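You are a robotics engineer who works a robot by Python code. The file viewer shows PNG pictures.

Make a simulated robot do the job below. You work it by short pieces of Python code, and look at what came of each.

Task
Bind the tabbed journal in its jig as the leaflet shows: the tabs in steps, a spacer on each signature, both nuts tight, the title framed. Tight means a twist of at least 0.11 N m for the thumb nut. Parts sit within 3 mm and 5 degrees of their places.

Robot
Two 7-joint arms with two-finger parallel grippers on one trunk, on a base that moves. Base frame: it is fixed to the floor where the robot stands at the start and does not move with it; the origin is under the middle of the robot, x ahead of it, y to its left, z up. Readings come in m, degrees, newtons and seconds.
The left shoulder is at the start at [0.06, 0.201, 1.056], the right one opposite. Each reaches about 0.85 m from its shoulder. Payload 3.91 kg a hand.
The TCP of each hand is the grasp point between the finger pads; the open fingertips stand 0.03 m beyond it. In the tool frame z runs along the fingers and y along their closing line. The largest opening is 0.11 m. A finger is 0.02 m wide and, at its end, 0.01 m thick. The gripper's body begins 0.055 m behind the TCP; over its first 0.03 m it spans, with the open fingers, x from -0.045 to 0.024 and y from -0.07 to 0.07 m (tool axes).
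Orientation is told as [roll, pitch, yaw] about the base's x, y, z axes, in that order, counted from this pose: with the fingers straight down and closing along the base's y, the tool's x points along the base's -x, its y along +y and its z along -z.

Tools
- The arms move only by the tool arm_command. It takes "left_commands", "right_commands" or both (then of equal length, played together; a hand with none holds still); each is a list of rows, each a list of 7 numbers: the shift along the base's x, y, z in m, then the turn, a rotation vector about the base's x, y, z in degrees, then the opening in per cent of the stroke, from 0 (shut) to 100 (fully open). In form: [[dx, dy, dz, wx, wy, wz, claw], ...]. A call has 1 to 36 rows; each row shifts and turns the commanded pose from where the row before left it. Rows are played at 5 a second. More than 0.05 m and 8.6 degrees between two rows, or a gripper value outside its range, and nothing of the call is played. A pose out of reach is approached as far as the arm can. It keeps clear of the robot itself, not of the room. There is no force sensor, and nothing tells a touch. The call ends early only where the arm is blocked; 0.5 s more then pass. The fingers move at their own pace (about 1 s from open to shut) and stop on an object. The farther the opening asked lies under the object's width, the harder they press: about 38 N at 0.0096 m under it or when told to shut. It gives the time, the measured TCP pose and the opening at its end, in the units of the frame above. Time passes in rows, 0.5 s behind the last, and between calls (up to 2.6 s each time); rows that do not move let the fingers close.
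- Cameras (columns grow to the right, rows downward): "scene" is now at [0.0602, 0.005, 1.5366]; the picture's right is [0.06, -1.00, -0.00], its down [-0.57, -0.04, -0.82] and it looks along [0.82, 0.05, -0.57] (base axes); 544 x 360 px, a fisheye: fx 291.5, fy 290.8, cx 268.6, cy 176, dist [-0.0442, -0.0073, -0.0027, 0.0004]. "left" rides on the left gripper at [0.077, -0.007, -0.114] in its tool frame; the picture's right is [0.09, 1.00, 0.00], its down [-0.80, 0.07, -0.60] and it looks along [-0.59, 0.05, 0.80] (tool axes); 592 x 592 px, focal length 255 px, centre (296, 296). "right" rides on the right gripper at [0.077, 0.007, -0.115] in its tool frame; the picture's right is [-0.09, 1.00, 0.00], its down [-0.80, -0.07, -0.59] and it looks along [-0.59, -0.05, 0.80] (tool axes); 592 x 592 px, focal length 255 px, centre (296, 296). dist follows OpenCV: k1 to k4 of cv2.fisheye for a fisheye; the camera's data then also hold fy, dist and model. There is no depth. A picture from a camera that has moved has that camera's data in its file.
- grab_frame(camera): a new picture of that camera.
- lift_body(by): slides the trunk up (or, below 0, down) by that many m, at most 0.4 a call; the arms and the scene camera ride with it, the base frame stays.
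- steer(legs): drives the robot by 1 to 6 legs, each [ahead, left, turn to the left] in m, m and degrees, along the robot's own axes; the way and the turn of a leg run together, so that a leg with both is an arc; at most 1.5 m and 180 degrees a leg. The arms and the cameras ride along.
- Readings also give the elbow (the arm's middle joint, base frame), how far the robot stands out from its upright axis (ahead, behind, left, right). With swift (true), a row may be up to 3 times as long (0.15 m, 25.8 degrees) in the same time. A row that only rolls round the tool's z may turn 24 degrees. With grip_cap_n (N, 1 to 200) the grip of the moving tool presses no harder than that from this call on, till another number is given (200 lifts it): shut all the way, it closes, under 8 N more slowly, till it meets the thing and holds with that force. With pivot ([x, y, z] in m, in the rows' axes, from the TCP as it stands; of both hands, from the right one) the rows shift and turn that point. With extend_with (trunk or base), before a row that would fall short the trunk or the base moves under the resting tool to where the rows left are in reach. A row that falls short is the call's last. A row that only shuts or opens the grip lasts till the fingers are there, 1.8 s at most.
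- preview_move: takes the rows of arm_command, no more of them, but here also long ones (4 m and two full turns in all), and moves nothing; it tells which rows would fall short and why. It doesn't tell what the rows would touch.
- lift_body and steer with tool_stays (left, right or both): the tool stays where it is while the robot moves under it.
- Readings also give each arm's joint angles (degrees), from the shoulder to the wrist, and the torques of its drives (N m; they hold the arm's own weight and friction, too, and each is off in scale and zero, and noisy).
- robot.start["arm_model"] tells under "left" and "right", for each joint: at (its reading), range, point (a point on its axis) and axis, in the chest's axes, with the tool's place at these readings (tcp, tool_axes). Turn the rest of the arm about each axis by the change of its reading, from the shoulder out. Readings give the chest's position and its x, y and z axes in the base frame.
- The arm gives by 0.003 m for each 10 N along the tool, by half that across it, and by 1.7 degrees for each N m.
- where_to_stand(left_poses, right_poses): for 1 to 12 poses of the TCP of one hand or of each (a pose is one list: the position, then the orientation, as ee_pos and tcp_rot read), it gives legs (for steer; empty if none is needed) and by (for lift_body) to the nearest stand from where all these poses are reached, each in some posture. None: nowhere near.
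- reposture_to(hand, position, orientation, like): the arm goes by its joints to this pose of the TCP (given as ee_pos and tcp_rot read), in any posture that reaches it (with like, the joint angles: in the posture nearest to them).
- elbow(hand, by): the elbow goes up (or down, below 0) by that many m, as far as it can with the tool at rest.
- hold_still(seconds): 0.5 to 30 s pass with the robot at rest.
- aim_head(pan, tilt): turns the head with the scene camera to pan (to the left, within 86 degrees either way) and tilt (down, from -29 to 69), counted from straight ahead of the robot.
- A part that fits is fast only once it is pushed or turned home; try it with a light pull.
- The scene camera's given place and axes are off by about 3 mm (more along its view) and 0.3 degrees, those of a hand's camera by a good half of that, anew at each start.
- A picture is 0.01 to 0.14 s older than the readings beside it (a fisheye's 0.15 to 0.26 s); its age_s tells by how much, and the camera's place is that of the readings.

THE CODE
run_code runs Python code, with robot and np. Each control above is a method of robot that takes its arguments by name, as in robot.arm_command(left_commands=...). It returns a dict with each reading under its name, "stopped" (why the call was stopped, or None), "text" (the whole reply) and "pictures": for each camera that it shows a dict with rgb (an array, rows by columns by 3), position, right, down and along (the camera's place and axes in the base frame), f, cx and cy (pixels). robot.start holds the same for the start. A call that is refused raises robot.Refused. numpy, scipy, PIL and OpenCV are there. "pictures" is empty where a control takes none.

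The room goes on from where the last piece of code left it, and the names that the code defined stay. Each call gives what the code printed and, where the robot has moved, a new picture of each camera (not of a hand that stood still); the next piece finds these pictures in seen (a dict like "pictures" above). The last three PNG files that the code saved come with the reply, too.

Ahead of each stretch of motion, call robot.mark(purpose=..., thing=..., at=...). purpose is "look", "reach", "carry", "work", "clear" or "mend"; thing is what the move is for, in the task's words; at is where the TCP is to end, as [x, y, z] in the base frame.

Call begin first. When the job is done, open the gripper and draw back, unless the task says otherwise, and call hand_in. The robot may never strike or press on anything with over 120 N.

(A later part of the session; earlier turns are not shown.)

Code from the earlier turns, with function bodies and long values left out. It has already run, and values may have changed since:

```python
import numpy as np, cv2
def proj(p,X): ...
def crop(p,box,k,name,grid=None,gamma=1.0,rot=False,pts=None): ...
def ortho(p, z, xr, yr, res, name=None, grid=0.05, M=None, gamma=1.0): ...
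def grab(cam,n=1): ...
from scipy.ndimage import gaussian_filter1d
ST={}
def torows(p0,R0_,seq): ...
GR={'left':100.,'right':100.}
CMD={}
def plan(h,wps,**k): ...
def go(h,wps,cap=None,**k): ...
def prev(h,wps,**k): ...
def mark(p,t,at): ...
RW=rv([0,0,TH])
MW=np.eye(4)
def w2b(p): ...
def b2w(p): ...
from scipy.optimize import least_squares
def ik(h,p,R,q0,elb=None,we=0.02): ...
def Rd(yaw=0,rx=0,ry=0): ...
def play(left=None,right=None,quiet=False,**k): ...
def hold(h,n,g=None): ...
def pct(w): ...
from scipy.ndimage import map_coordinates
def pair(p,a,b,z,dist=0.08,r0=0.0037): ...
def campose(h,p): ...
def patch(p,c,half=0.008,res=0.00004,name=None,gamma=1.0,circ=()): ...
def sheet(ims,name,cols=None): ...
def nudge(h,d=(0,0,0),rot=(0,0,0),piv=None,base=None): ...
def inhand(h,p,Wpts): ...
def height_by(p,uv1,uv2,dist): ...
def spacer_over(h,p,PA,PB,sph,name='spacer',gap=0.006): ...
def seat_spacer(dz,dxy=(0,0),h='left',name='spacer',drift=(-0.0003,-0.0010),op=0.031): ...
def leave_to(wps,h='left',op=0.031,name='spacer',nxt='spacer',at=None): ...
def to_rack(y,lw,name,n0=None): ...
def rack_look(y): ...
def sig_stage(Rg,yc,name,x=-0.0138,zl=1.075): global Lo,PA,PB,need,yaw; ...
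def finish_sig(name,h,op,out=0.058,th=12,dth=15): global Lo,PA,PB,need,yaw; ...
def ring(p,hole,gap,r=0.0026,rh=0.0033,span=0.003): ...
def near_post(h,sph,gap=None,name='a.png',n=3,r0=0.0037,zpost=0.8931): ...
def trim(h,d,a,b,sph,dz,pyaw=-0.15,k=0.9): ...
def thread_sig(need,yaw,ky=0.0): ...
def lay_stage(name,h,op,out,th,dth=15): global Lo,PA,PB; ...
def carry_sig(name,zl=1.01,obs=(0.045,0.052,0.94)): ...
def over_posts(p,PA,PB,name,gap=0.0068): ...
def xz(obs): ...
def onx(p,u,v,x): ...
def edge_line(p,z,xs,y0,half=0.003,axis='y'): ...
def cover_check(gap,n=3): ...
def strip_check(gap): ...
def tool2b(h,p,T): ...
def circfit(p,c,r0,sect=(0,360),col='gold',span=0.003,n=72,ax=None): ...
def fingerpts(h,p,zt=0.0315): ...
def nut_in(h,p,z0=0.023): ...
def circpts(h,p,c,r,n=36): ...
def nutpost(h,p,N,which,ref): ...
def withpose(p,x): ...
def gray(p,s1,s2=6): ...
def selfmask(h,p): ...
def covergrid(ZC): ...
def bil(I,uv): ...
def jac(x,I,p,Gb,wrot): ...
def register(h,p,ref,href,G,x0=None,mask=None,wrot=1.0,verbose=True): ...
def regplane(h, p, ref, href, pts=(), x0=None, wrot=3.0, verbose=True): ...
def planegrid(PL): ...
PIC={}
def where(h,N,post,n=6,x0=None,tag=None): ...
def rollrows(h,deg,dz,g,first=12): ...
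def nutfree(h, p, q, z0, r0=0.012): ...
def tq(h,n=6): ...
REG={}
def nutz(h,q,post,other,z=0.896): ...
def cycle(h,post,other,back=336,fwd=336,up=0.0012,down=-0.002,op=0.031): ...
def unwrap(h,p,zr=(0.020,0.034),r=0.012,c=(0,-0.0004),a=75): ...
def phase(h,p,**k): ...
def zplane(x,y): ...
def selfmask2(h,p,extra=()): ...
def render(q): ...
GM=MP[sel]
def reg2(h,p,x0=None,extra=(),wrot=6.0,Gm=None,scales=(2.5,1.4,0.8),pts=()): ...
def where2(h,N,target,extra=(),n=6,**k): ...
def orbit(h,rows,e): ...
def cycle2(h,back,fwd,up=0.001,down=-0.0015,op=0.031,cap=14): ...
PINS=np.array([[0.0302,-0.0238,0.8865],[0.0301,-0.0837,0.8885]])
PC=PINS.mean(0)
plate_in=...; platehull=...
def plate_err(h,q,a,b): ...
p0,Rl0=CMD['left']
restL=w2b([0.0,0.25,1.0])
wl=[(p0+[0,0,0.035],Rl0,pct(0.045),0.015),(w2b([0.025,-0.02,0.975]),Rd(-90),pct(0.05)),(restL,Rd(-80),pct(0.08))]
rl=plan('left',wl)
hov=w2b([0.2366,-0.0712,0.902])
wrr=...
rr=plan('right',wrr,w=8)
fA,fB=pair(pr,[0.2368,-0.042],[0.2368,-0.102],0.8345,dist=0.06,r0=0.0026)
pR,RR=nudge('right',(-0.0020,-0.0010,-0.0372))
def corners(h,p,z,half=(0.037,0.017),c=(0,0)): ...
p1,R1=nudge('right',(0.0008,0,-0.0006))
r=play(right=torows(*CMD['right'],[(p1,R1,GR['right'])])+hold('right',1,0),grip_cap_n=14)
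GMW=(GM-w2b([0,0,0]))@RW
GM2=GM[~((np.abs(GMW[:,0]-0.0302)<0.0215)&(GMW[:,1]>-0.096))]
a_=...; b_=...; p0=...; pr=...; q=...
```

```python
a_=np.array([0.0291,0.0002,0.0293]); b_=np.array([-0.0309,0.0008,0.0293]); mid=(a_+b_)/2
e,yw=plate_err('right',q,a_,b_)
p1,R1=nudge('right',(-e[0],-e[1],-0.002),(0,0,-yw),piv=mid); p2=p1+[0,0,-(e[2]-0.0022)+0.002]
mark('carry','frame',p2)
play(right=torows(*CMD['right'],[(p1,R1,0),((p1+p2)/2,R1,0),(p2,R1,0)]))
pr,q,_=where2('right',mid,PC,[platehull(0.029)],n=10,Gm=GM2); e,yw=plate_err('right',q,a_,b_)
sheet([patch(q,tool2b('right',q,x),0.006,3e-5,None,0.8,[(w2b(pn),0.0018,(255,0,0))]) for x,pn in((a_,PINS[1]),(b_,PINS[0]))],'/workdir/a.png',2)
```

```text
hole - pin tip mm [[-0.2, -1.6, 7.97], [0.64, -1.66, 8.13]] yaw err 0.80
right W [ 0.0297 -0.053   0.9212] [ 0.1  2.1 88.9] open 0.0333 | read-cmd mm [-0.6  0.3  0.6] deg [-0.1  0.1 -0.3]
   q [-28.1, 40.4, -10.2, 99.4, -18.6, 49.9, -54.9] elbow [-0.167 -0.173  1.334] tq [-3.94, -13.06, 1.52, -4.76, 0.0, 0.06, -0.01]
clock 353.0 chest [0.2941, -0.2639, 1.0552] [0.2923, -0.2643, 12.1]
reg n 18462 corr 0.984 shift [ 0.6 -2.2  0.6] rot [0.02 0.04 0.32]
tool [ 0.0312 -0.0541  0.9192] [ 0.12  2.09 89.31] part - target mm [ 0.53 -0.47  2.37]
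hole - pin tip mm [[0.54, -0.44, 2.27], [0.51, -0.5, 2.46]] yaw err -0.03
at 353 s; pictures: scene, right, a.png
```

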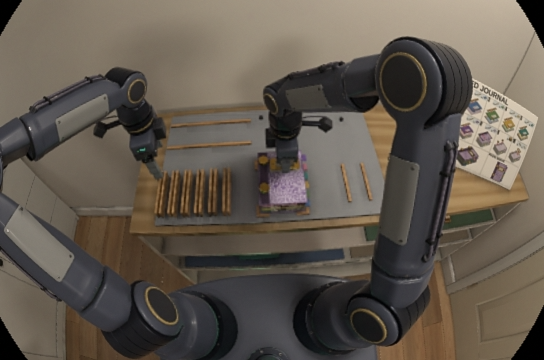

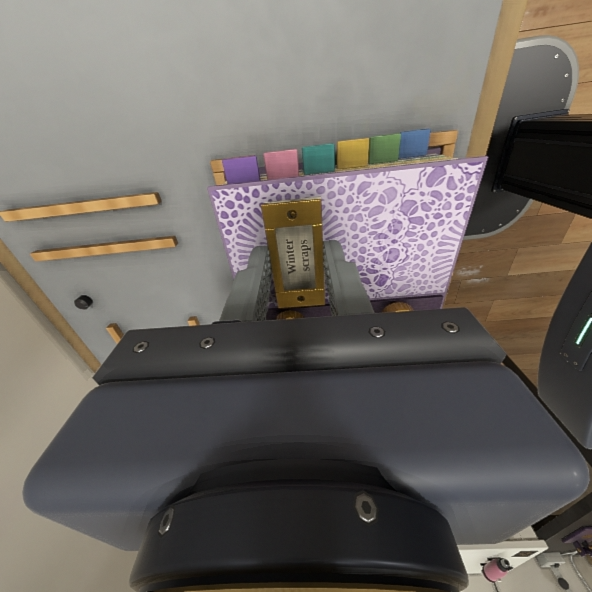

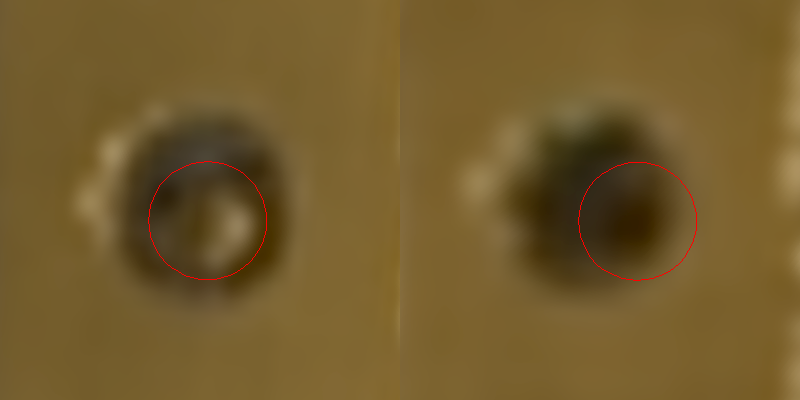

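```python
p1,R1=nudge('right',(-0.0004,0.0005,-0.0015)); p2=p1+[0,0,-0.0039]
mark('carry','frame',p2)
play(right=torows(*CMD['right'],[(p1,R1,0),((p1+p2)/2,R1,0),(p2,R1,0)]))
pr,q,_=where2('right',mid,PC,[platehull(0.029)],n=10,Gm=GM2); e,yw=plate_err('right',q,a_,b_); plate_in('right',pr,0.029,0.0026)
crop(pr,(245,185,345,320),7,'/workdir/a.png',grid=10,gamma=0.8)
```

```text
right W [ 0.0305 -0.0512  0.9157] [ 0.1  2.3 89. ] open 0.0333 | read-cmd mm [0.6 1.7 0.5] deg [-0.3  0.1 -0.2]
   q [-28.1, 41.2, -10.3, 99.6, -18.7, 49.2, -54.5] elbow [-0.165 -0.171  1.33 ] tq [-4.77, -12.87, 1.6, -4.44, 0.1, -0.12, 0.04]
clock 353.9 chest [0.2941, -0.264, 1.0552] [0.2923, -0.2643, 12.1]
reg n 18585 corr 0.984 shift [-0.67 -1.31  0.93] rot [-0.03  0.01  0.4 ]
tool [ 0.0308 -0.0526  0.9138] [ 0.12  2.29 89.26] part - target mm [ 0.11  0.87 -2.97]
hole - pin tip mm [[0.15, 0.89, -3.17], [0.08, 0.84, -2.77]] yaw err -0.07
holes in hand [29.54  0.59 27.96] [-30.46   0.95  27.96] dia 5.74 5.63 res 0.16 0.09
at 354 s; pictures: scene, right, a.png
```

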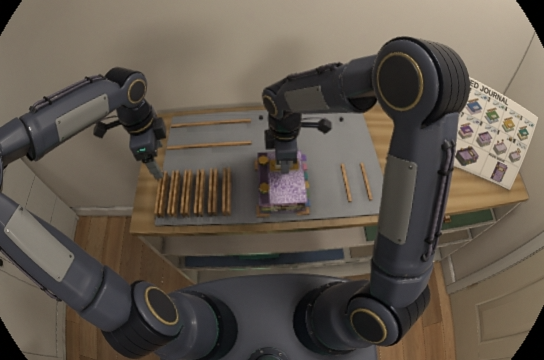

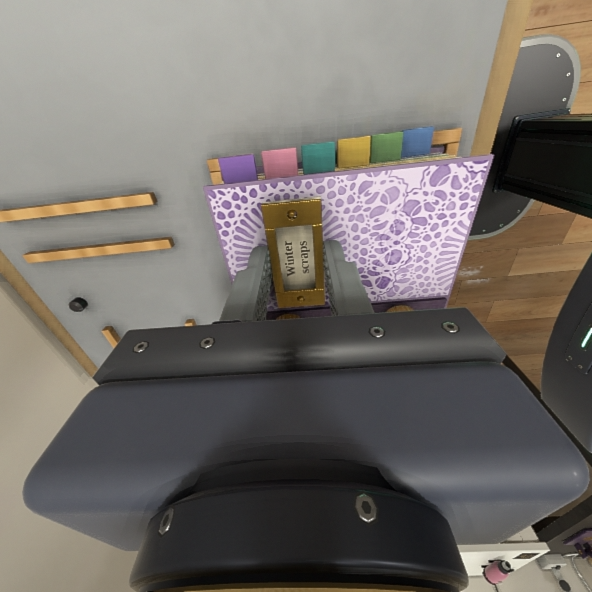

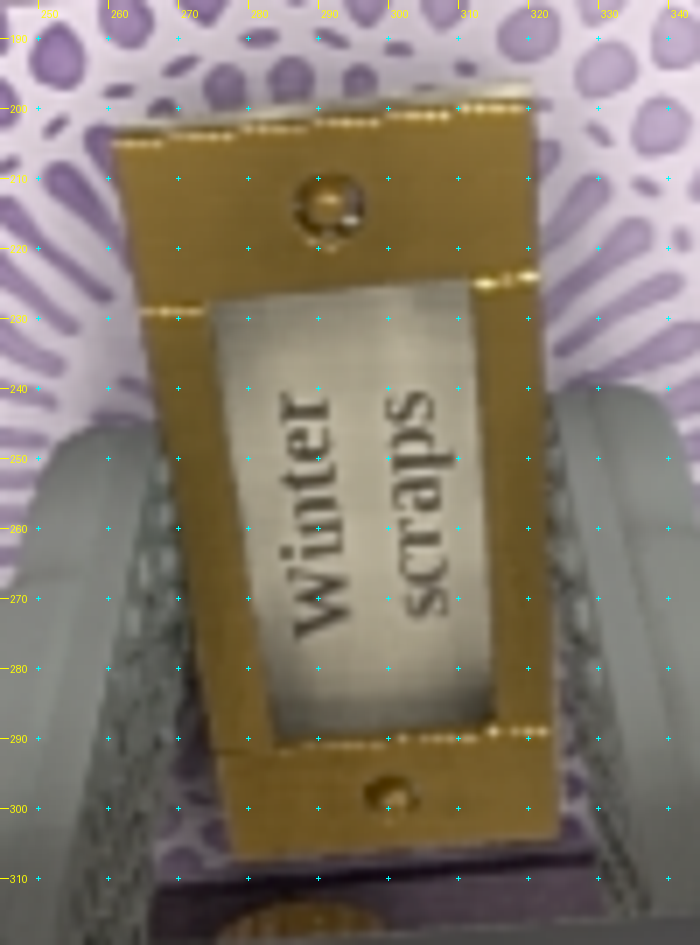

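```python
mark('clear','frame',CMD['right'][0])
play(right=hold('right',1,pct(0.043)))
pr=grab('right',10); pr['open']=ST['right_opening']; q=reg2('right',pr,extra=[platehull(0.031)],Gm=GM2); PIC['frame_rel']=pr; REG['frame_rel']=q
crop(pr,(245,185,345,320),7,'/workdir/a.png',grid=10,gamma=0.8)
ims=[]
for p_,u,v in((PIC['card_down'],478,145),(PIC['card_hover'],449,132),(PIC['frame_hover'],289,305),(pr,78,304)):
    ims.append(crop(p_,(u-24,v-24,u+24,v+24),10,None,grid=10,gamma=0.55))
sheet(ims,'/workdir/b.png',2)
```

```text
right W [ 0.0303 -0.0508  0.9157] [ 0.1  2.3 89. ] open 0.0435 | read-cmd mm [0.4 2.1 0.5] deg [-0.3  0.1 -0.2]
   q [-28.2, 41.2, -10.2, 99.5, -18.7, 49.3, -54.5] elbow [-0.164 -0.17   1.332] tq [-3.88, -13.82, 1.42, -4.63, 0.01, 0.06, -0.04]
clock 354.5 chest [0.2941, -0.2639, 1.0552] [0.2923, -0.2643, 12.1]
reg n 17287 corr 0.983 shift [ 0.45 -1.27  0.05] rot [0.03 0.03 0.32]
at 355 s; pictures: scene, right, a.png, b.png
```

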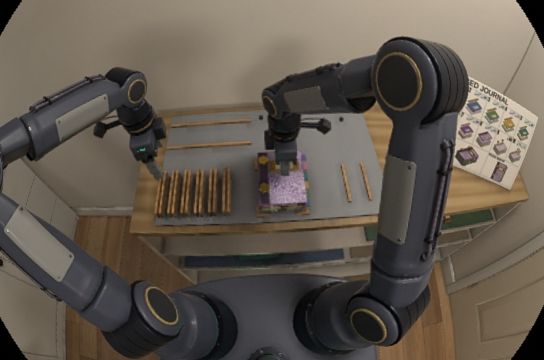

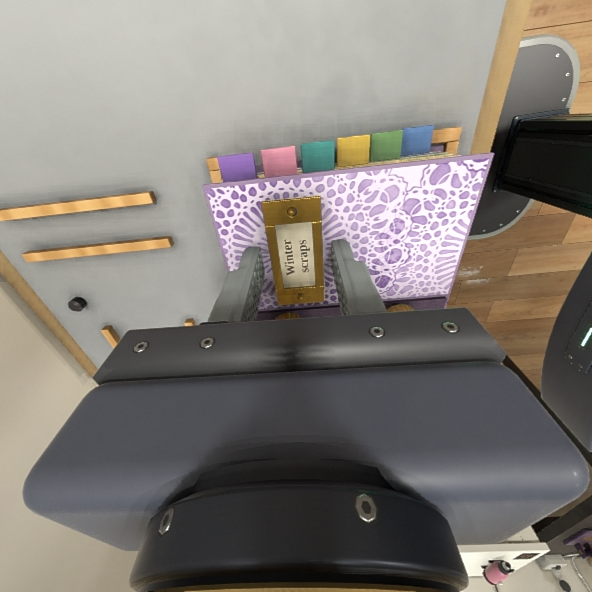

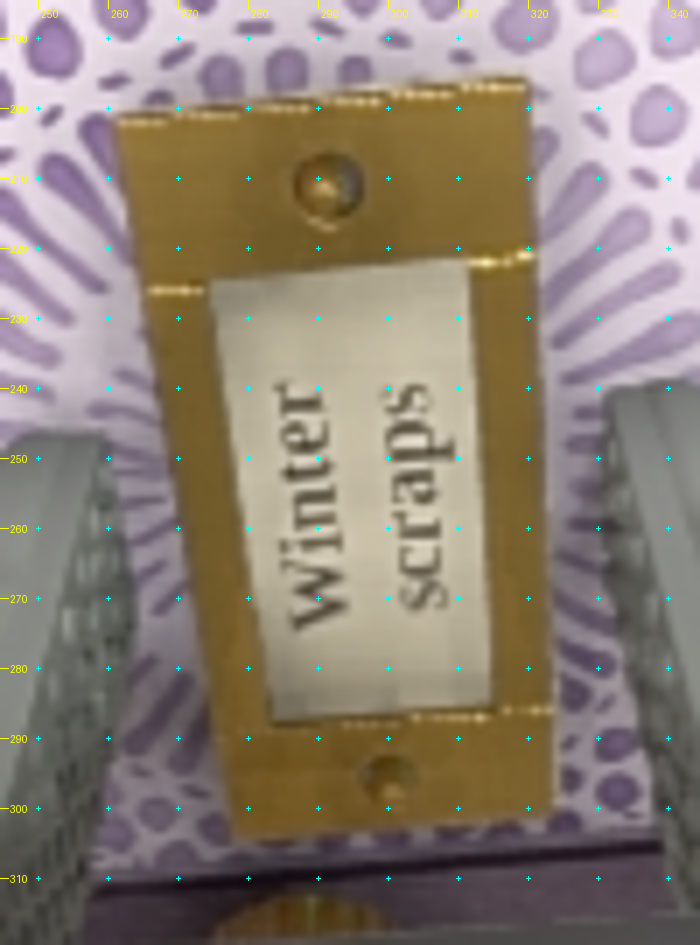

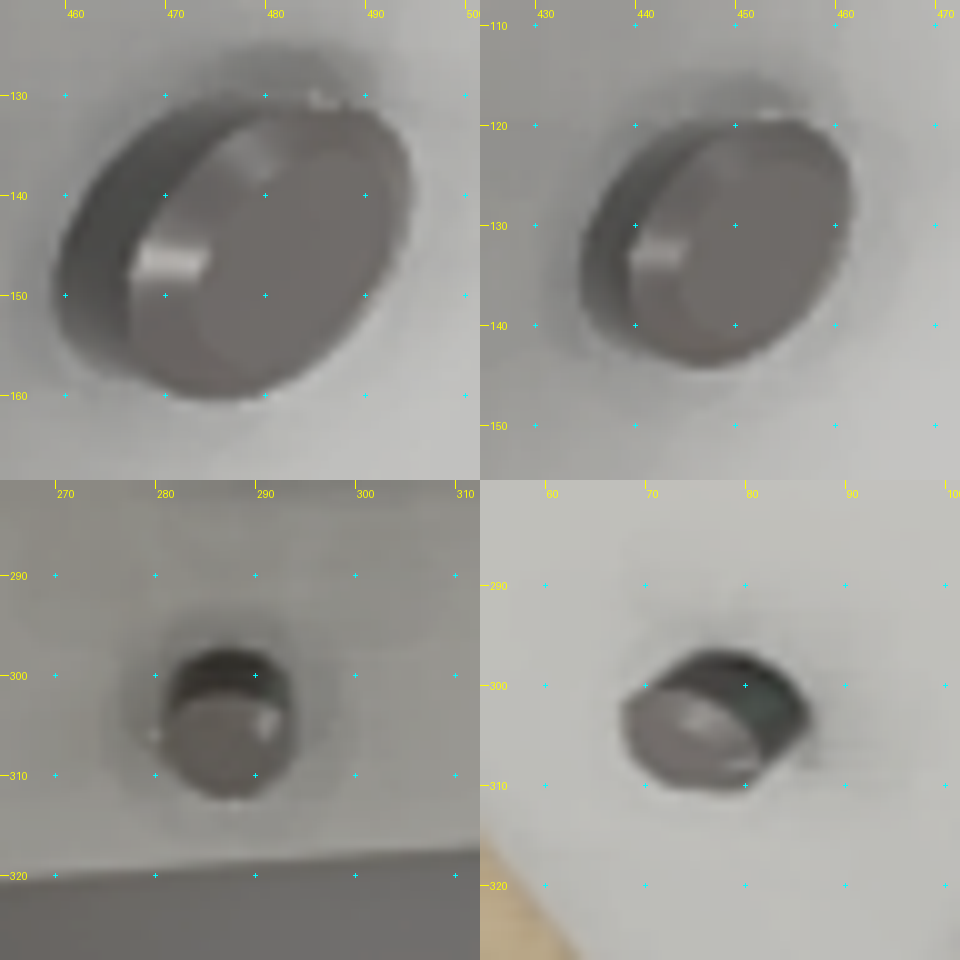

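```python
from scipy.spatial import ConvexHull
def sil_pts(p,u,v,R=26,n=72,keep=None):
    g_=p['rgb'].astype(float).mean(-1); th=np.linspace(0,2*np.pi,n,endpoint=False); rr=np.arange(0,R,0.1); out=[]
    for t in th:
        s=map_coordinates(g_,[v+rr*np.sin(t),u+rr*np.cos(t)],order=1); d=gaussian_filter1d(s,4,order=1); j=d.argmax()
        if 5<j<len(rr)-5 and d[j]>0.5: out.append([u+rr[j]*np.cos(t),v+rr[j]*np.sin(t)])
    return np.array(out)
TH=np.linspace(0,2*np.pi,48,endpoint=False); CS=np.stack([np.cos(TH),np.sin(TH),0*TH],1)
def capmodel(c,r,h1,r2,h2,R=None):
    M=np.concatenate([CS*r,CS*r+[0,0,h1],CS*r2+[0,0,h2]]); return c+M@(RW if R is None else R).T
def hulldist(uv,E):
    H=ConvexHull(uv); return (E@H.equations[:,:2].T+H.equations[:,2]).max(1)
views=[(PIC['card_down'],477,145,0.8278),(PIC['card_hover'],448,132,0.8273),(PIC['frame_hover'],287.5,305,0.8232),(pr,77,304,0.8243)]
Es=[sil_pts(p_,u,v,R) for (p_,u,v,z),R in zip(views,(24,20,12,13))]
def F(x):
    return np.concatenate([hulldist(proj(p_,capmodel(w2b([x[4+2*i]/1e3,x[5+2*i]/1e3,z]),*(x[:4]/1e3))),E) for i,((p_,u,v,z),E) in enumerate(zip(views,Es))])
s=least_squares(F,[6,6,4.5,7.5]+[252,-3]*4,loss='soft_l1',f_scale=0.3,diff_step=1e-4); print(np.round(s.x,2),np.std(s.fun))
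ims=[crop(p_,(int(u)-24,int(v)-24,int(u)+24,int(v)+24),10,None,gamma=0.55,pts=proj(p_,capmodel(w2b([s.x[4+2*i]/1e3,s.x[5+2*i]/1e3,z]),*(s.x[:4]/1e3)))[::2]) for i,(p_,u,v,z) in enumerate(views)]
sheet(ims,'/workdir/b.png',2)
p0,Rr0=CMD['right']; hov=w2b([0.2515,-0.0035,0.897])
wrr=[(p0+[0,0,0.035],Rr0,pct(0.045),0.015),(w2b([0.07,-0.048,0.96]),Rd(90),pct(0.04)),(w2b([0.225,-0.01,0.925]),Rd(90),pct(0.03)),(hov,Rd(90),pct(0.028),0.015)]
prev('right',wrr+[(hov+[0,0,-0.036],Rd(90),0)])
print(ik('right',hov,Rd(90),np.array(ST['right_joint angles']))[:3])
```

```text
[ 6.3800e+00  7.4400e+00  6.1800e+00  6.3300e+00  2.5327e+02 -5.1000e-01
  2.5343e+02  6.8000e-01  2.5272e+02 -1.1000e-01  2.5307e+02 -2.2000e-01] 1.97960404225765
13 rows
every row is in reach
(array([-16.82534164,  81.29935367,  -5.40868637,  20.8377391 ,
       -13.97148908,  83.64434801, -71.01753303]), np.float64(4.6023153705121003e-07), np.float64(0.00014632764031696777))
at 355 s; pictures: scene, b.png
```

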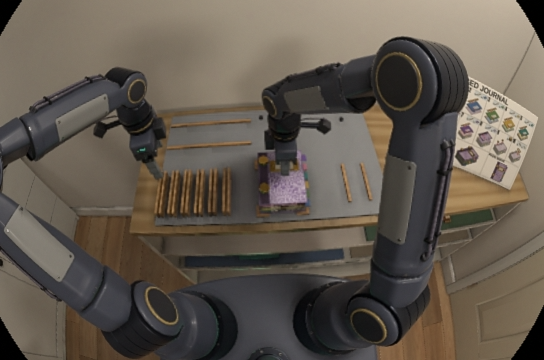

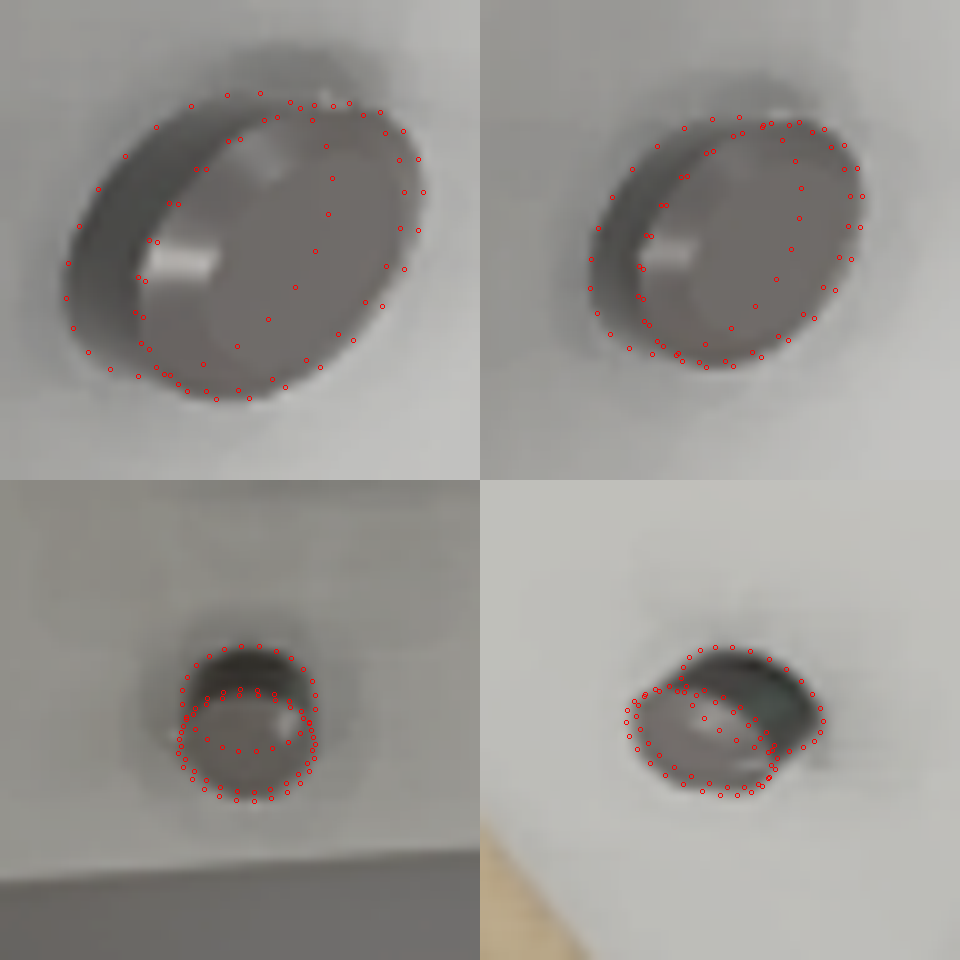

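```python
p0,Rr0=CMD['right']; hov=w2b([0.2518,-0.0005,0.893])
wrr=[(p0+[0,0,0.035],Rr0,pct(0.045),0.015),(w2b([0.07,-0.048,0.96]),Rd(90),pct(0.04)),(w2b([0.2,-0.012,0.935]),Rd(90),pct(0.03)),(w2b([0.247,-0.002,0.91]),Rd(90),pct(0.028),0.025),(hov,Rd(90),pct(0.028),0.012)]
mark('reach','cap',hov); go('right',wrr)
pr=grab('right',10); PIC['capL_hover']=pr
CAP=np.array([0.0063,0.007,0.0045,0.0087])
def capfit(p,c0,free_z=False,R=16,sect=None,axes=None,show=None,E=None):
    u,v=proj(p,c0+[0,0,0.004])
    if E is None:
        E=sil_pts(p,u,v,R)
        if sect is not None:
            a=np.degrees(np.arctan2(E[:,1]-v,E[:,0]-u))%360; E=E[np.any([(a>=s0)&(a<=s1) for s0,s1 in sect],0)]
    def F(x): return hulldist(proj(p,capmodel(c0+RW@np.array([x[0],x[1],x[2] if free_z else 0])/1e3,*CAP,R=axes)),E)
    s=least_squares(F,[0.1,0.1,0.1],loss='soft_l1',f_scale=0.3); c=c0+RW@np.array([s.x[0],s.x[1],s.x[2] if free_z else 0])/1e3
    im=crop(p,(int(u)-24,int(v)-24,int(u)+24,int(v)+24),12,show,gamma=0.55,pts=proj(p,capmodel(c,*CAP,R=axes))[::2])
    print('cap base',np.round(b2w(c),4),'res %.2f'%np.median(np.abs(s.fun)),len(E)); return c
P_,R_=campose('right',pr); zm=P_[2]-(ST['right_ee_pos'][2]-0.859)-0.0327; print('mat z in this picture',zm)
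c=capfit(pr,w2b([0.253,0,zm]),show='/workdir/a.png'); print(np.round((c-P_)@R_*1000,2))
```

```text
right W [2.542e-01 4.000e-04 8.922e-01] [ 0.1  0.1 89.6] open 0.0279 | read-cmd mm [ 2.4  0.9 -0.8] deg [-0.1  0.1 -0.4]
   q [-16.9, 82.4, -5.0, 19.2, -14.3, 84.3, -70.5] elbow [-0.042 -0.102  1.128] tq [-6.69, -22.88, 0.48, -6.05, 0.01, -0.04, 0.01]
clock 357.9 chest [0.2946, -0.2636, 1.0552] [0.2923, -0.2643, 12.1]
mat z in this picture 0.8254801284050308
cap base [2.517e-01 4.000e-04 8.255e-01] res 0.11 72
[ 0.63  0.98 65.9 ]
at 358 s; pictures: scene, right, a.png
```

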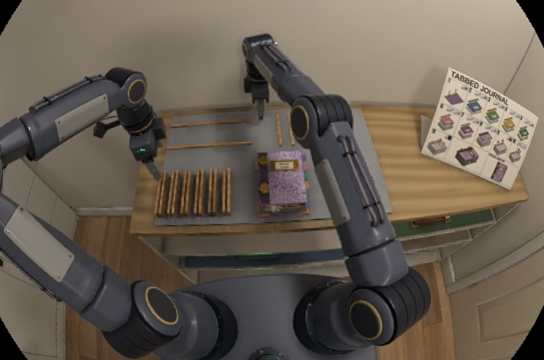

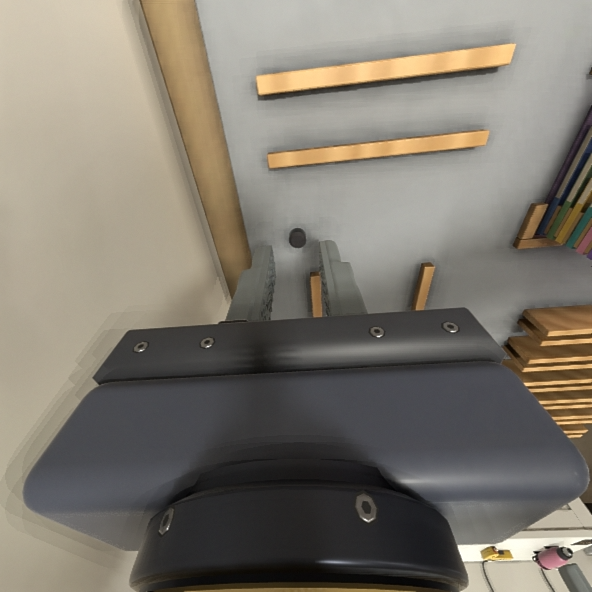

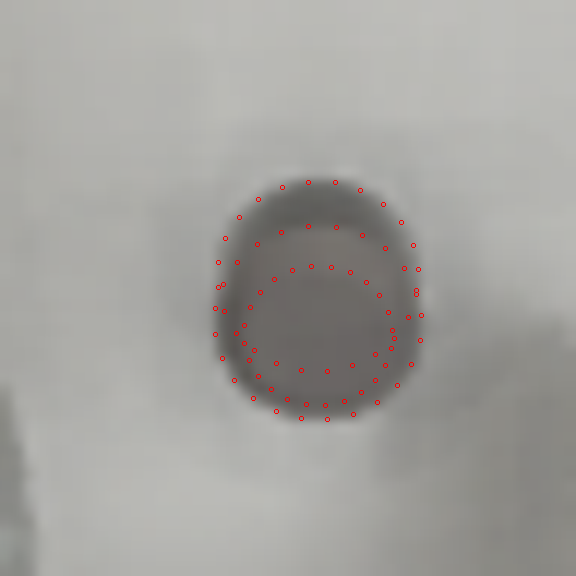

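```python
pR,RR=nudge('right',(0.0012,-0.0004,-0.0318))
mark('reach','cap',pR)
go('right',[(pR+[0,0,0.008],RR,pct(0.025),0.012),(pR,RR,pct(0.024),0.005)])
pr=grab('right',10); PIC['capL_down']=pr
P_,R_=campose('right',pr); zm=P_[2]-(ST['right_ee_pos'][2]-0.859)-0.0327; print('mat z in this picture',zm)
c=capfit(pr,w2b([*b2w(P_)[:2],zm]),R=15,show='/workdir/a.png'); print(np.round((c-P_)@R_*1000,2))
crop(pr,(255,215,335,295),9,'/workdir/b.png',grid=10,gamma=0.6)
```

```text
right W [ 0.2539 -0.0017  0.8611] [-0.2  0.4 89.7] open 0.0242 | read-cmd mm [ 0.9 -0.8 -0.1] deg [-0.4 -0.2 -0.3]
   q [-16.1, 84.4, -5.2, 20.5, -14.6, 80.7, -70.3] elbow [-0.041 -0.105  1.117] tq [-6.59, -22.92, 0.55, -6.42, 0.02, 0.11, -0.03]
clock 359.5 chest [0.2942, -0.2638, 1.0555] [0.2923, -0.2643, 12.1]
mat z in this picture 0.8258165480688934
cap base [ 2.521e-01 -1.000e-04  8.258e-01] res 0.22 71
[-0.19  2.14 34.79]
at 360 s; pictures: scene, right, a.png, b.png
```

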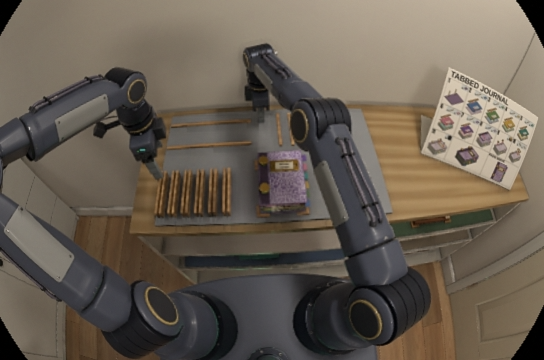

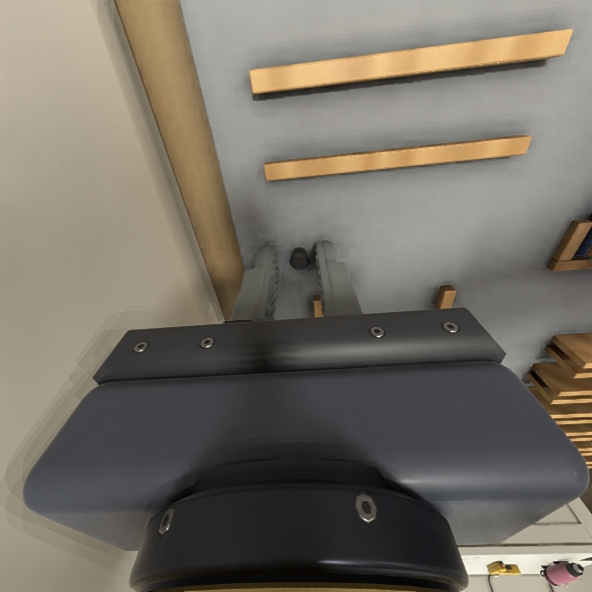

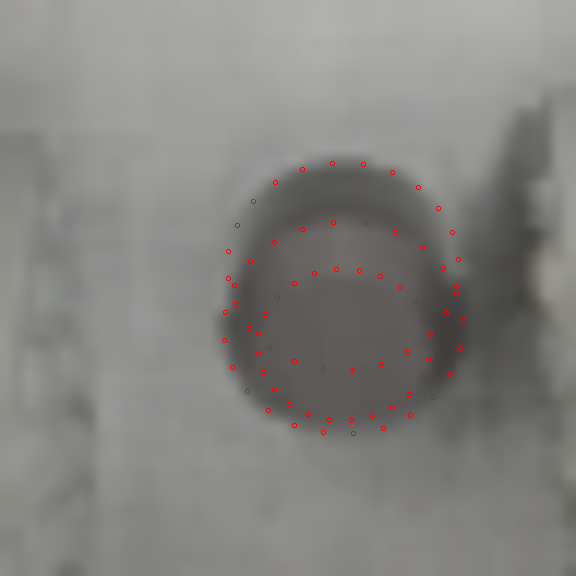

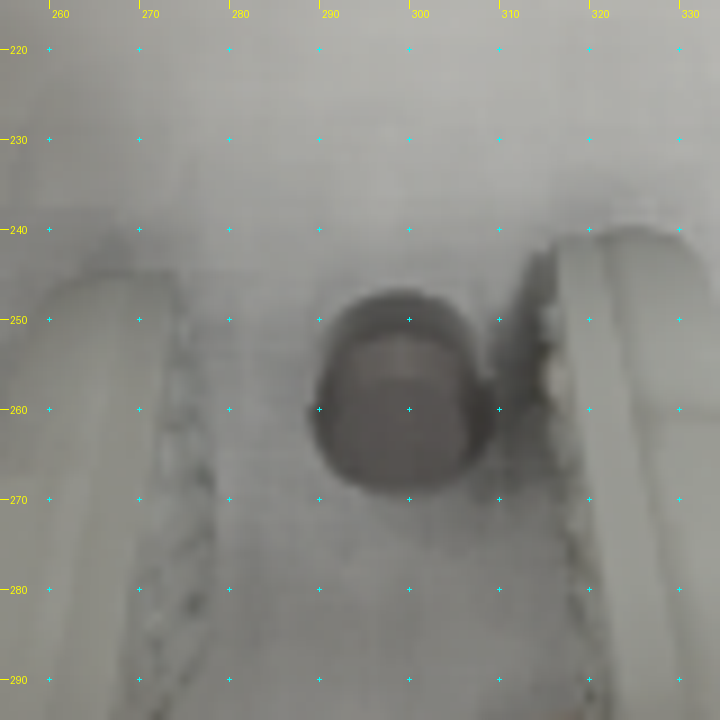

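```python
p1,R1=nudge('right',(-0.0011,0,0))
mark('reach','cap',p1)
r=play(right=torows(*CMD['right'],[(p1,R1,GR['right'])])+hold('right',1,0),grip_cap_n=30)
def caphull(): return [[0.0075*np.cos(t),0.0075*np.sin(t),z] for t in np.linspace(0,6.28,12) for z in(0.025,0.036)]
GM3=GM[~((np.abs(GMW[:,0]-0.0302)<0.0225)&(GMW[:,1]>-0.097))]
if 0.009<r['right_opening']<0.014:
    p0,Rr0=CMD['right']; tgt=w2b([0.0302,-0.0228,0.9395])
    mark('carry','cap',tgt)
    go('right',[(p0+RW@[-0.003,0,0.035],Rr0,0,0.015),(w2b([0.21,-0.006,0.94]),Rd(88,-0.3),0,0.03),(w2b([0.045,-0.022,0.962]),Rd(67,-2),0,0.035),(tgt+[0,0,0.008],Rd(65,-2),0,0.015),(tgt,Rd(65,-2),0,0.007)])
    NC=np.array([0,0.0005,0.0347])
    pr,q,e=where2('right',NC,PINS[0],[caphull()],n=12,Gm=GM3)
    P_,R_=campose('right',pr); AXC=R_@np.diag([1,-1,-1.])
    crop(pr,(265,215,325,285),14,'/workdir/a.png',grid=10,gamma=0.7,pts=list(proj(pr,capmodel(tool2b('right',pr,NC),*CAP,R=AXC))[::2])+[proj(q,w2b(PINS[0]))])
```

```text
right W [ 0.2527 -0.001   0.8627] [ 0.   0.  89.7] open 0.0119 | read-cmd mm [ 0.8 -0.1  1.5] deg [ 0.  -0.  -0.3]
   q [-16.1, 83.7, -5.2, 21.8, -14.5, 80.2, -70.2] elbow [-0.041 -0.104  1.123] tq [-6.65, -22.8, 0.59, -5.99, 0.01, -0.01, 0.0]
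clock 360.8 chest [0.2942, -0.2638, 1.0555] [0.2923, -0.2643, 12.1]
right W [ 0.0293 -0.0233  0.94  ] [-0.6  1.9 64.8] open 0.0119 | read-cmd mm [-0.9 -0.5  0.5] deg [ 0.02  0.26 -0.19]
   q [-35.5, 41.4, -15.0, 96.3, -12.8, 53.1, -31.7] elbow [-0.181 -0.148  1.339] tq [-3.76, -13.35, 0.95, -5.12, 0.01, 0.04, -0.02]
clock 364.0 chest [0.2949, -0.2632, 1.0553] [0.2923, -0.2643, 12.1]
reg n 25485 corr 0.987 shift [-0.62 -2.89  0.66] rot [ 0.01 -0.01  0.27]
tool [ 0.0299 -0.0244  0.9385] [-0.57  1.95 65.05] part - target mm [-0.93 -1.65 17.36]
at 364 s; pictures: scene, right, a.png
```

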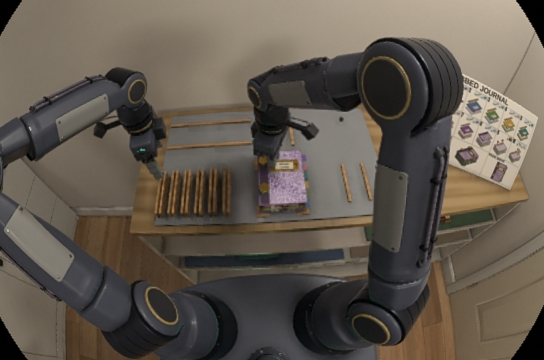

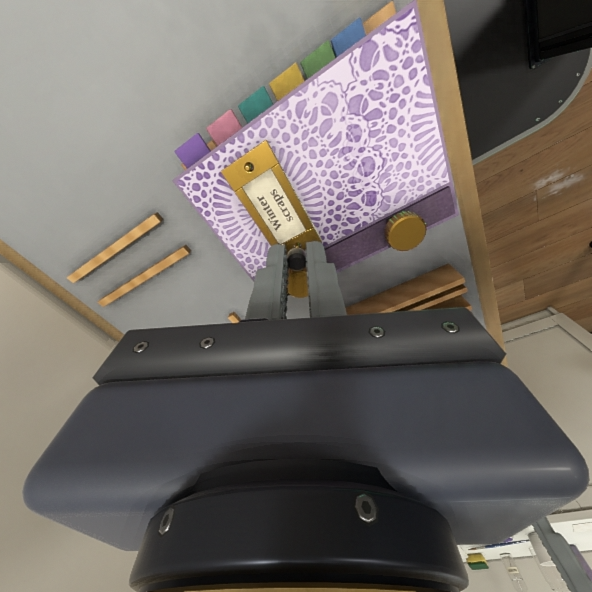

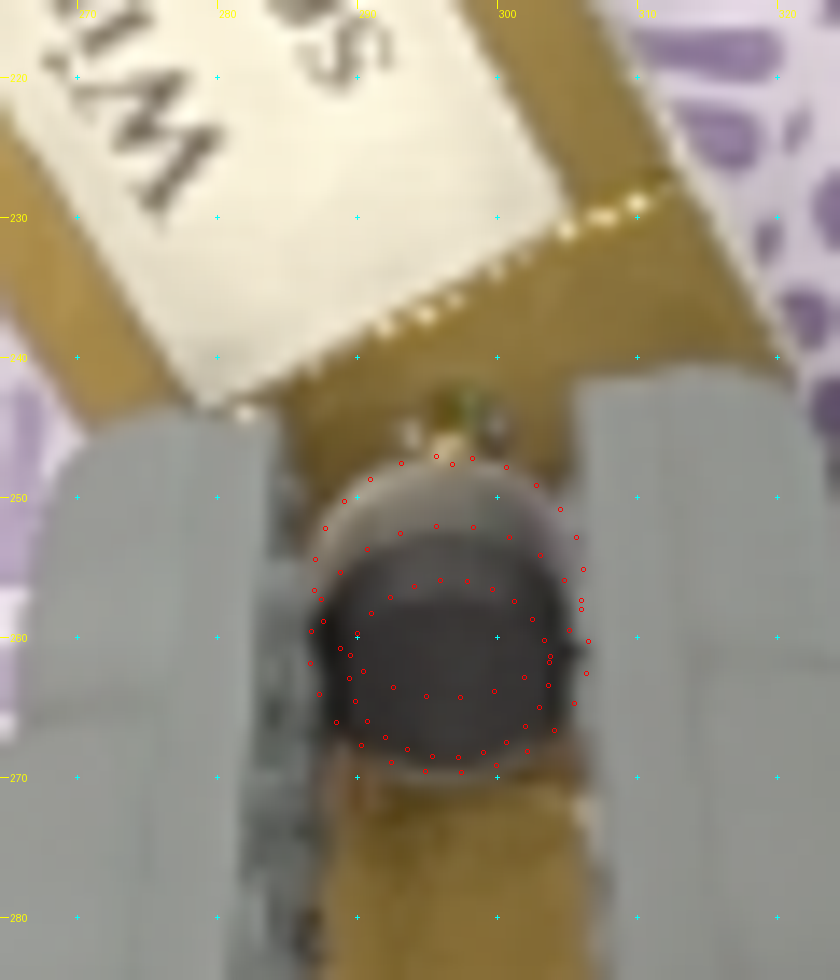

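```python
NC=np.array([-0.0003,0.0002,0.0347]); e=b2w(tool2b('right',q,NC))-PINS[0]; print(np.round(e*1000,2))
p1,R1=nudge('right',(-e[0],-e[1],-e[2]+0.006)); p2=p1+[0,0,-0.0052]
mark('carry','cap',p2)
go('right',[(p1,R1,0,0.008),(p2,R1,0,0.004)])
pr,q,e=where2('right',NC,PINS[0],[caphull()],n=12,Gm=GM3)
crop(pr,(255,205,345,305),9,'/workdir/a.png',grid=10,gamma=0.7)
```

```text
[-0.54 -1.5  17.36]
right W [ 0.0295 -0.0213  0.924 ] [-0.6  1.9 64.8] open 0.0119 | read-cmd mm [-1.3 -0.   1.1] deg [ 0.02  0.26 -0.19]
   q [-34.9, 43.3, -14.8, 96.8, -12.9, 50.7, -31.4] elbow [-0.168 -0.142  1.33 ] tq [-3.67, -14.27, 0.72, -4.63, -0.06, 0.0, 0.01]
clock 365.3 chest [0.2949, -0.2632, 1.0553] [0.2923, -0.2643, 12.1]
reg n 25383 corr 0.987 shift [ 0.27 -0.85  0.27] rot [0.01 0.02 0.33]
tool [ 0.0305 -0.0229  0.9224] [-0.62  1.9  65.07] part - target mm [0.15 0.09 1.24]
at 365 s; pictures: scene, right, a.png
```

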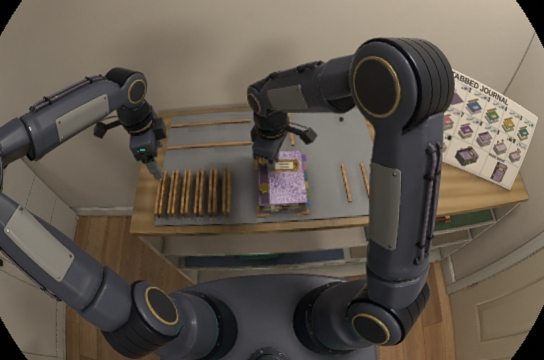

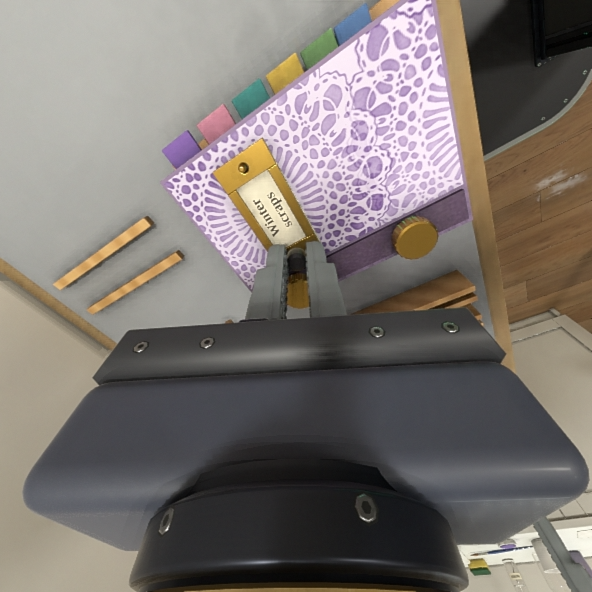

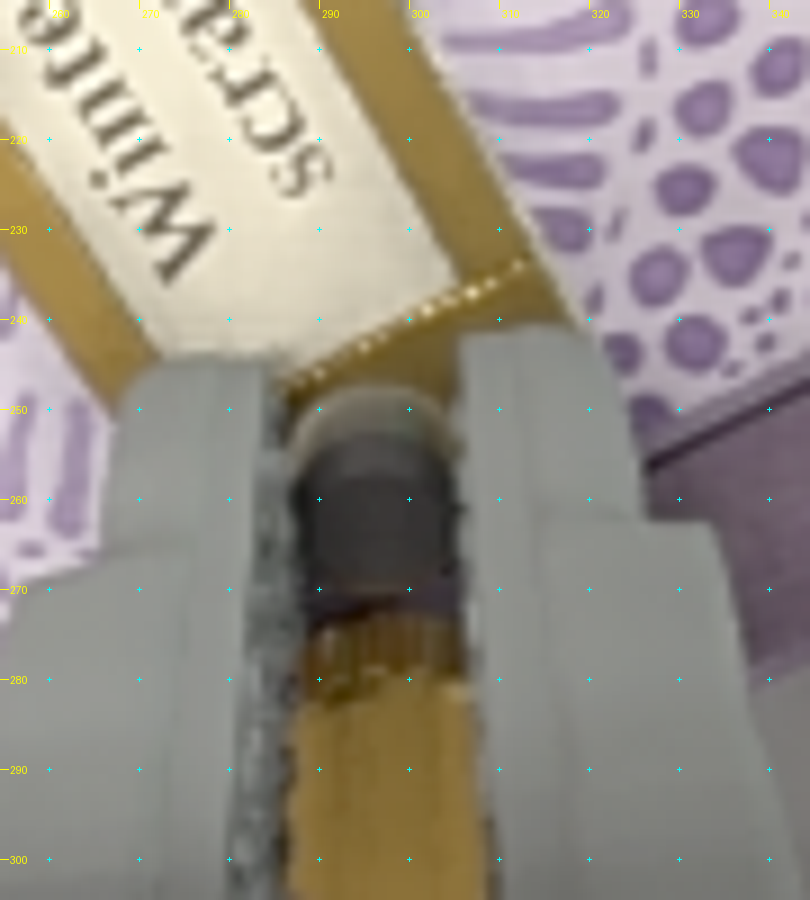

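```python
p0,R1=CMD['right']; dn=R1[:,2]
mark('work','cap',p0+dn*0.0064)
play(right=torows(p0,R1,[(p0+dn*s,R1,0) for s in(0.002,0.0045,0.007,0.0093)]))
pr,q,e=where2('right',NC,PINS[0],[caphull()],n=12,Gm=GM3)
crop(pr,(255,205,345,305),9,'/workdir/a.png',grid=10,gamma=0.7,pts=list(proj(pr,capmodel(tool2b('right',pr,NC),*CAP,R=campose('right',pr)[1]@np.diag([1,-1,-1.])))[::3]))
```

```text
right W [ 0.0309 -0.0209  0.9173] [-0.7  1.8 64.8] open 0.0119 | read-cmd mm [0.1 0.7 3.7] deg [ 0.07  0.13 -0.19]
   q [-34.7, 43.9, -14.8, 97.0, -13.0, 49.6, -31.3] elbow [-0.171 -0.14   1.331] tq [-3.08, -10.55, 0.63, -3.53, -0.02, -0.15, 0.02]
clock 366.3 chest [0.2945, -0.2633, 1.0554] [0.2923, -0.2643, 12.1]
reg n 25329 corr 0.987 shift [-0.75 -1.43  0.52] rot [-0.11 -0.03  0.36]
tool [ 0.0304 -0.0225  0.9167] [-0.77  1.87 65.06] part - target mm [ 0.11  0.45 -4.45]
at 366 s; pictures: scene, right, a.png
```

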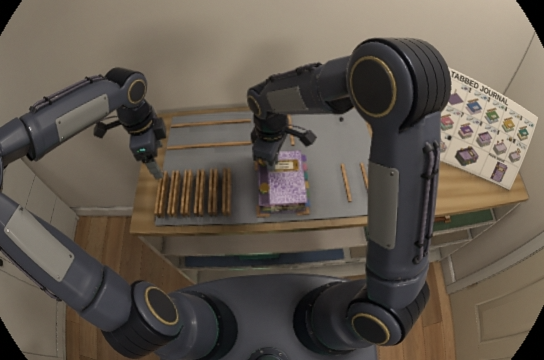

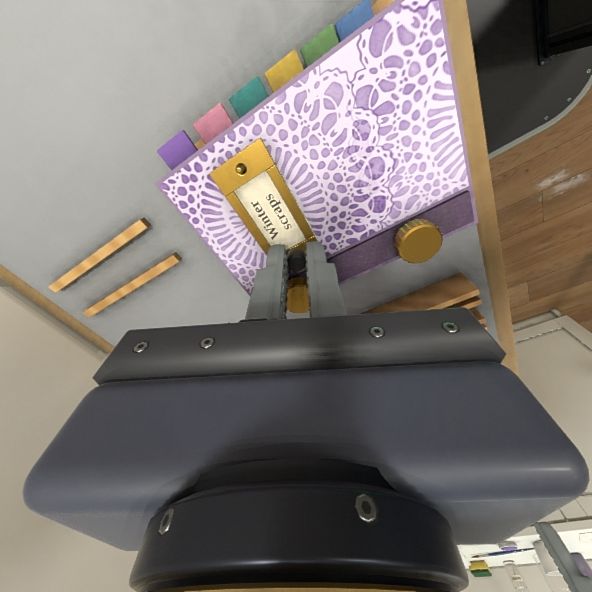

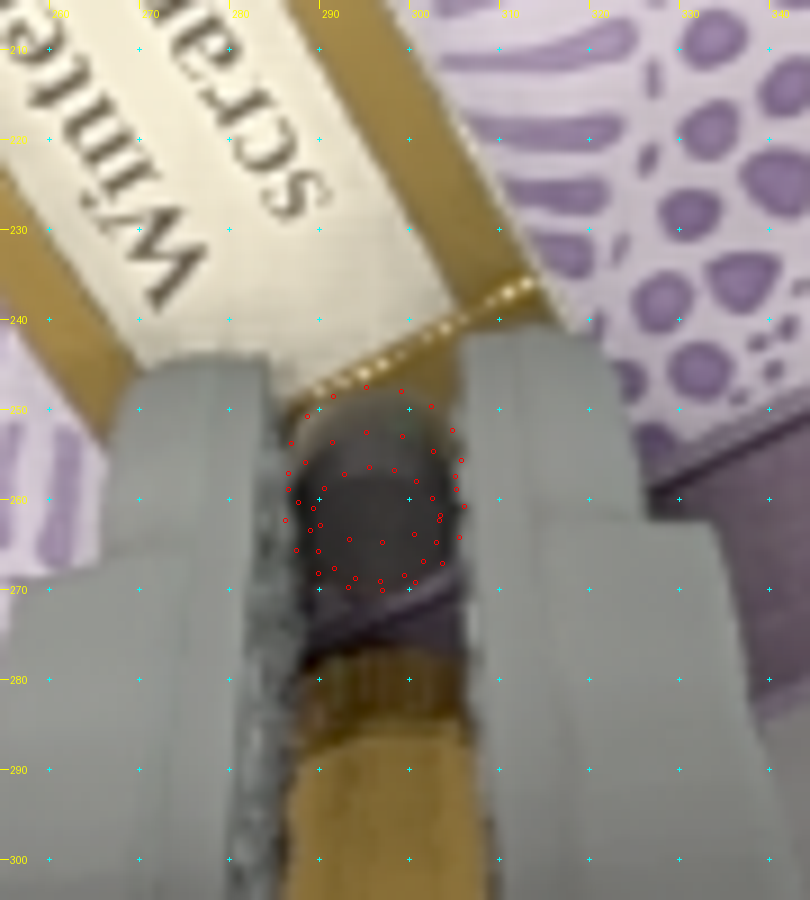

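```python
p0,R1=CMD['right']; dn=R1[:,2]
mark('work','cap',p0)
play(right=torows(p0,R1,[(p0+dn*s,R1,0) for s in(0.0022,0.0045)]))
pr,q,e=where2('right',NC,PINS[0],[caphull()],n=12,Gm=GM3)
crop(pr,(255,205,345,305),9,'/workdir/a.png',grid=10,gamma=0.7,pts=list(proj(pr,capmodel(tool2b('right',pr,NC),*CAP,R=campose('right',pr)[1]@np.diag([1,-1,-1.])))[::3]))
```

```text
right W [ 0.0309 -0.0209  0.9172] [-0.8  1.9 64.8] open 0.0119 | read-cmd mm [0.1 0.9 8. ] deg [-0.06  0.08 -0.19]
   q [-34.6, 44.1, -14.8, 96.9, -13.0, 49.6, -31.3] elbow [-0.167 -0.139  1.331] tq [-1.49, -5.4, 0.7, -1.82, 0.12, -0.65, -0.01]
clock 366.9 chest [0.2926, -0.2633, 1.0563] [0.2923, -0.2644, 12.1]
reg n 25331 corr 0.987 shift [-0.81 -1.43  0.53] rot [-0.08 -0.07  0.36]
tool [ 0.0304 -0.0225  0.9167] [-0.87  1.81 65.05] part - target mm [ 0.12  0.44 -4.47]
at 367 s; pictures: scene, a.png
```

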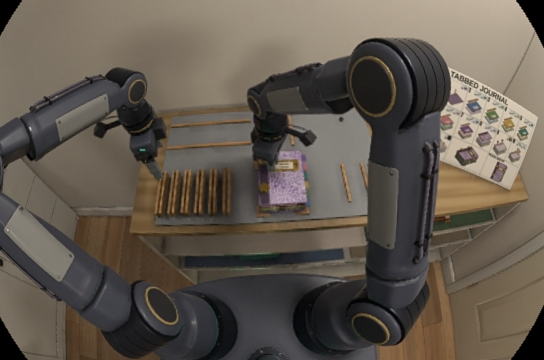

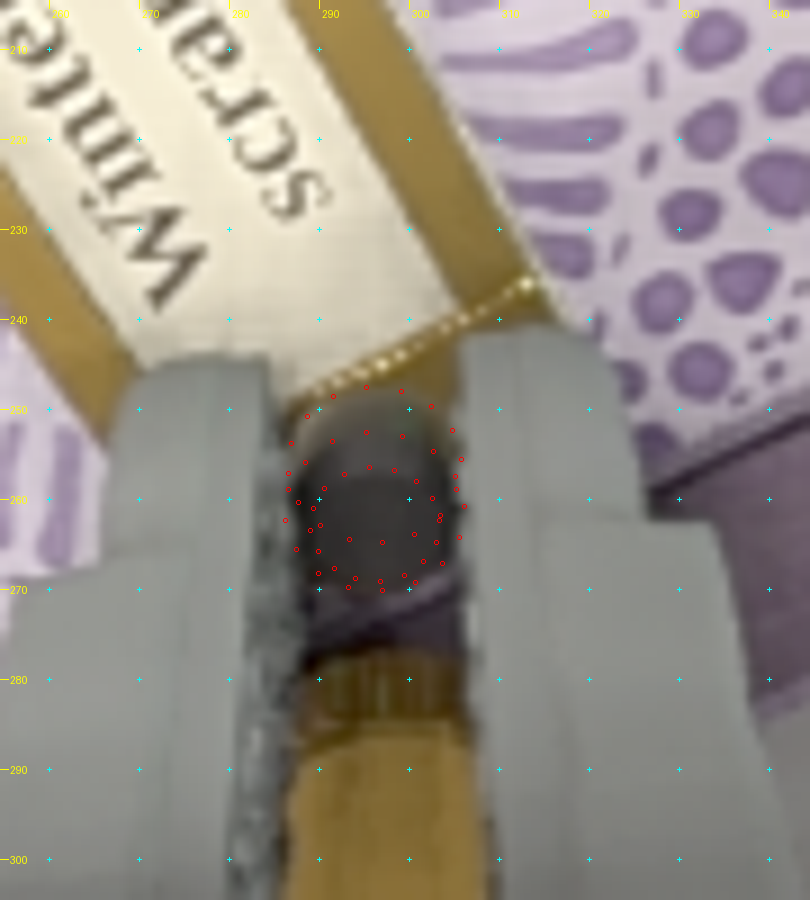

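```python
p0,R1=CMD['right']; dn=R1[:,2]
PIC['capL_pressed']=pr; REG['capL_pressed']=q
mark('work','cap',p0-dn*0.0105)
play(right=torows(p0,R1,[(p0-dn*s,R1,0) for s in(0.004,0.008,0.0105)]))
pr,q,e=where2('right',NC,PINS[0],[caphull()],n=12,Gm=GM3)
a=crop(PIC['capL_pressed'],(255,205,345,305),7,None,grid=10,gamma=0.7); b=crop(pr,(255,205,345,305),7,None,grid=10,gamma=0.7); sheet([a,b],'/workdir/a.png',2)
```

```text
right W [ 0.0312 -0.0211  0.9207] [-0.6  2.  64.8] open 0.0119 | read-cmd mm [0.5 0.3 1.1] deg [-0.07  0.3  -0.19]
   q [-34.7, 43.6, -14.7, 97.0, -13.0, 50.1, -31.3] elbow [-0.17  -0.14   1.329] tq [-4.35, -14.21, 0.88, -4.73, -0.06, 0.08, 0.0]
clock 367.8 chest [0.2936, -0.2637, 1.0554] [0.2924, -0.2643, 12.1]
reg n 25307 corr 0.987 shift [ 1.09 -2.92 -0.45] rot [-0.32 -0.01  0.37]
tool [ 0.0307 -0.0229  0.9175] [-0.72  2.09 65.14] part - target mm [ 0.28 -0.07 -3.66]
at 368 s; pictures: scene, a.png
```

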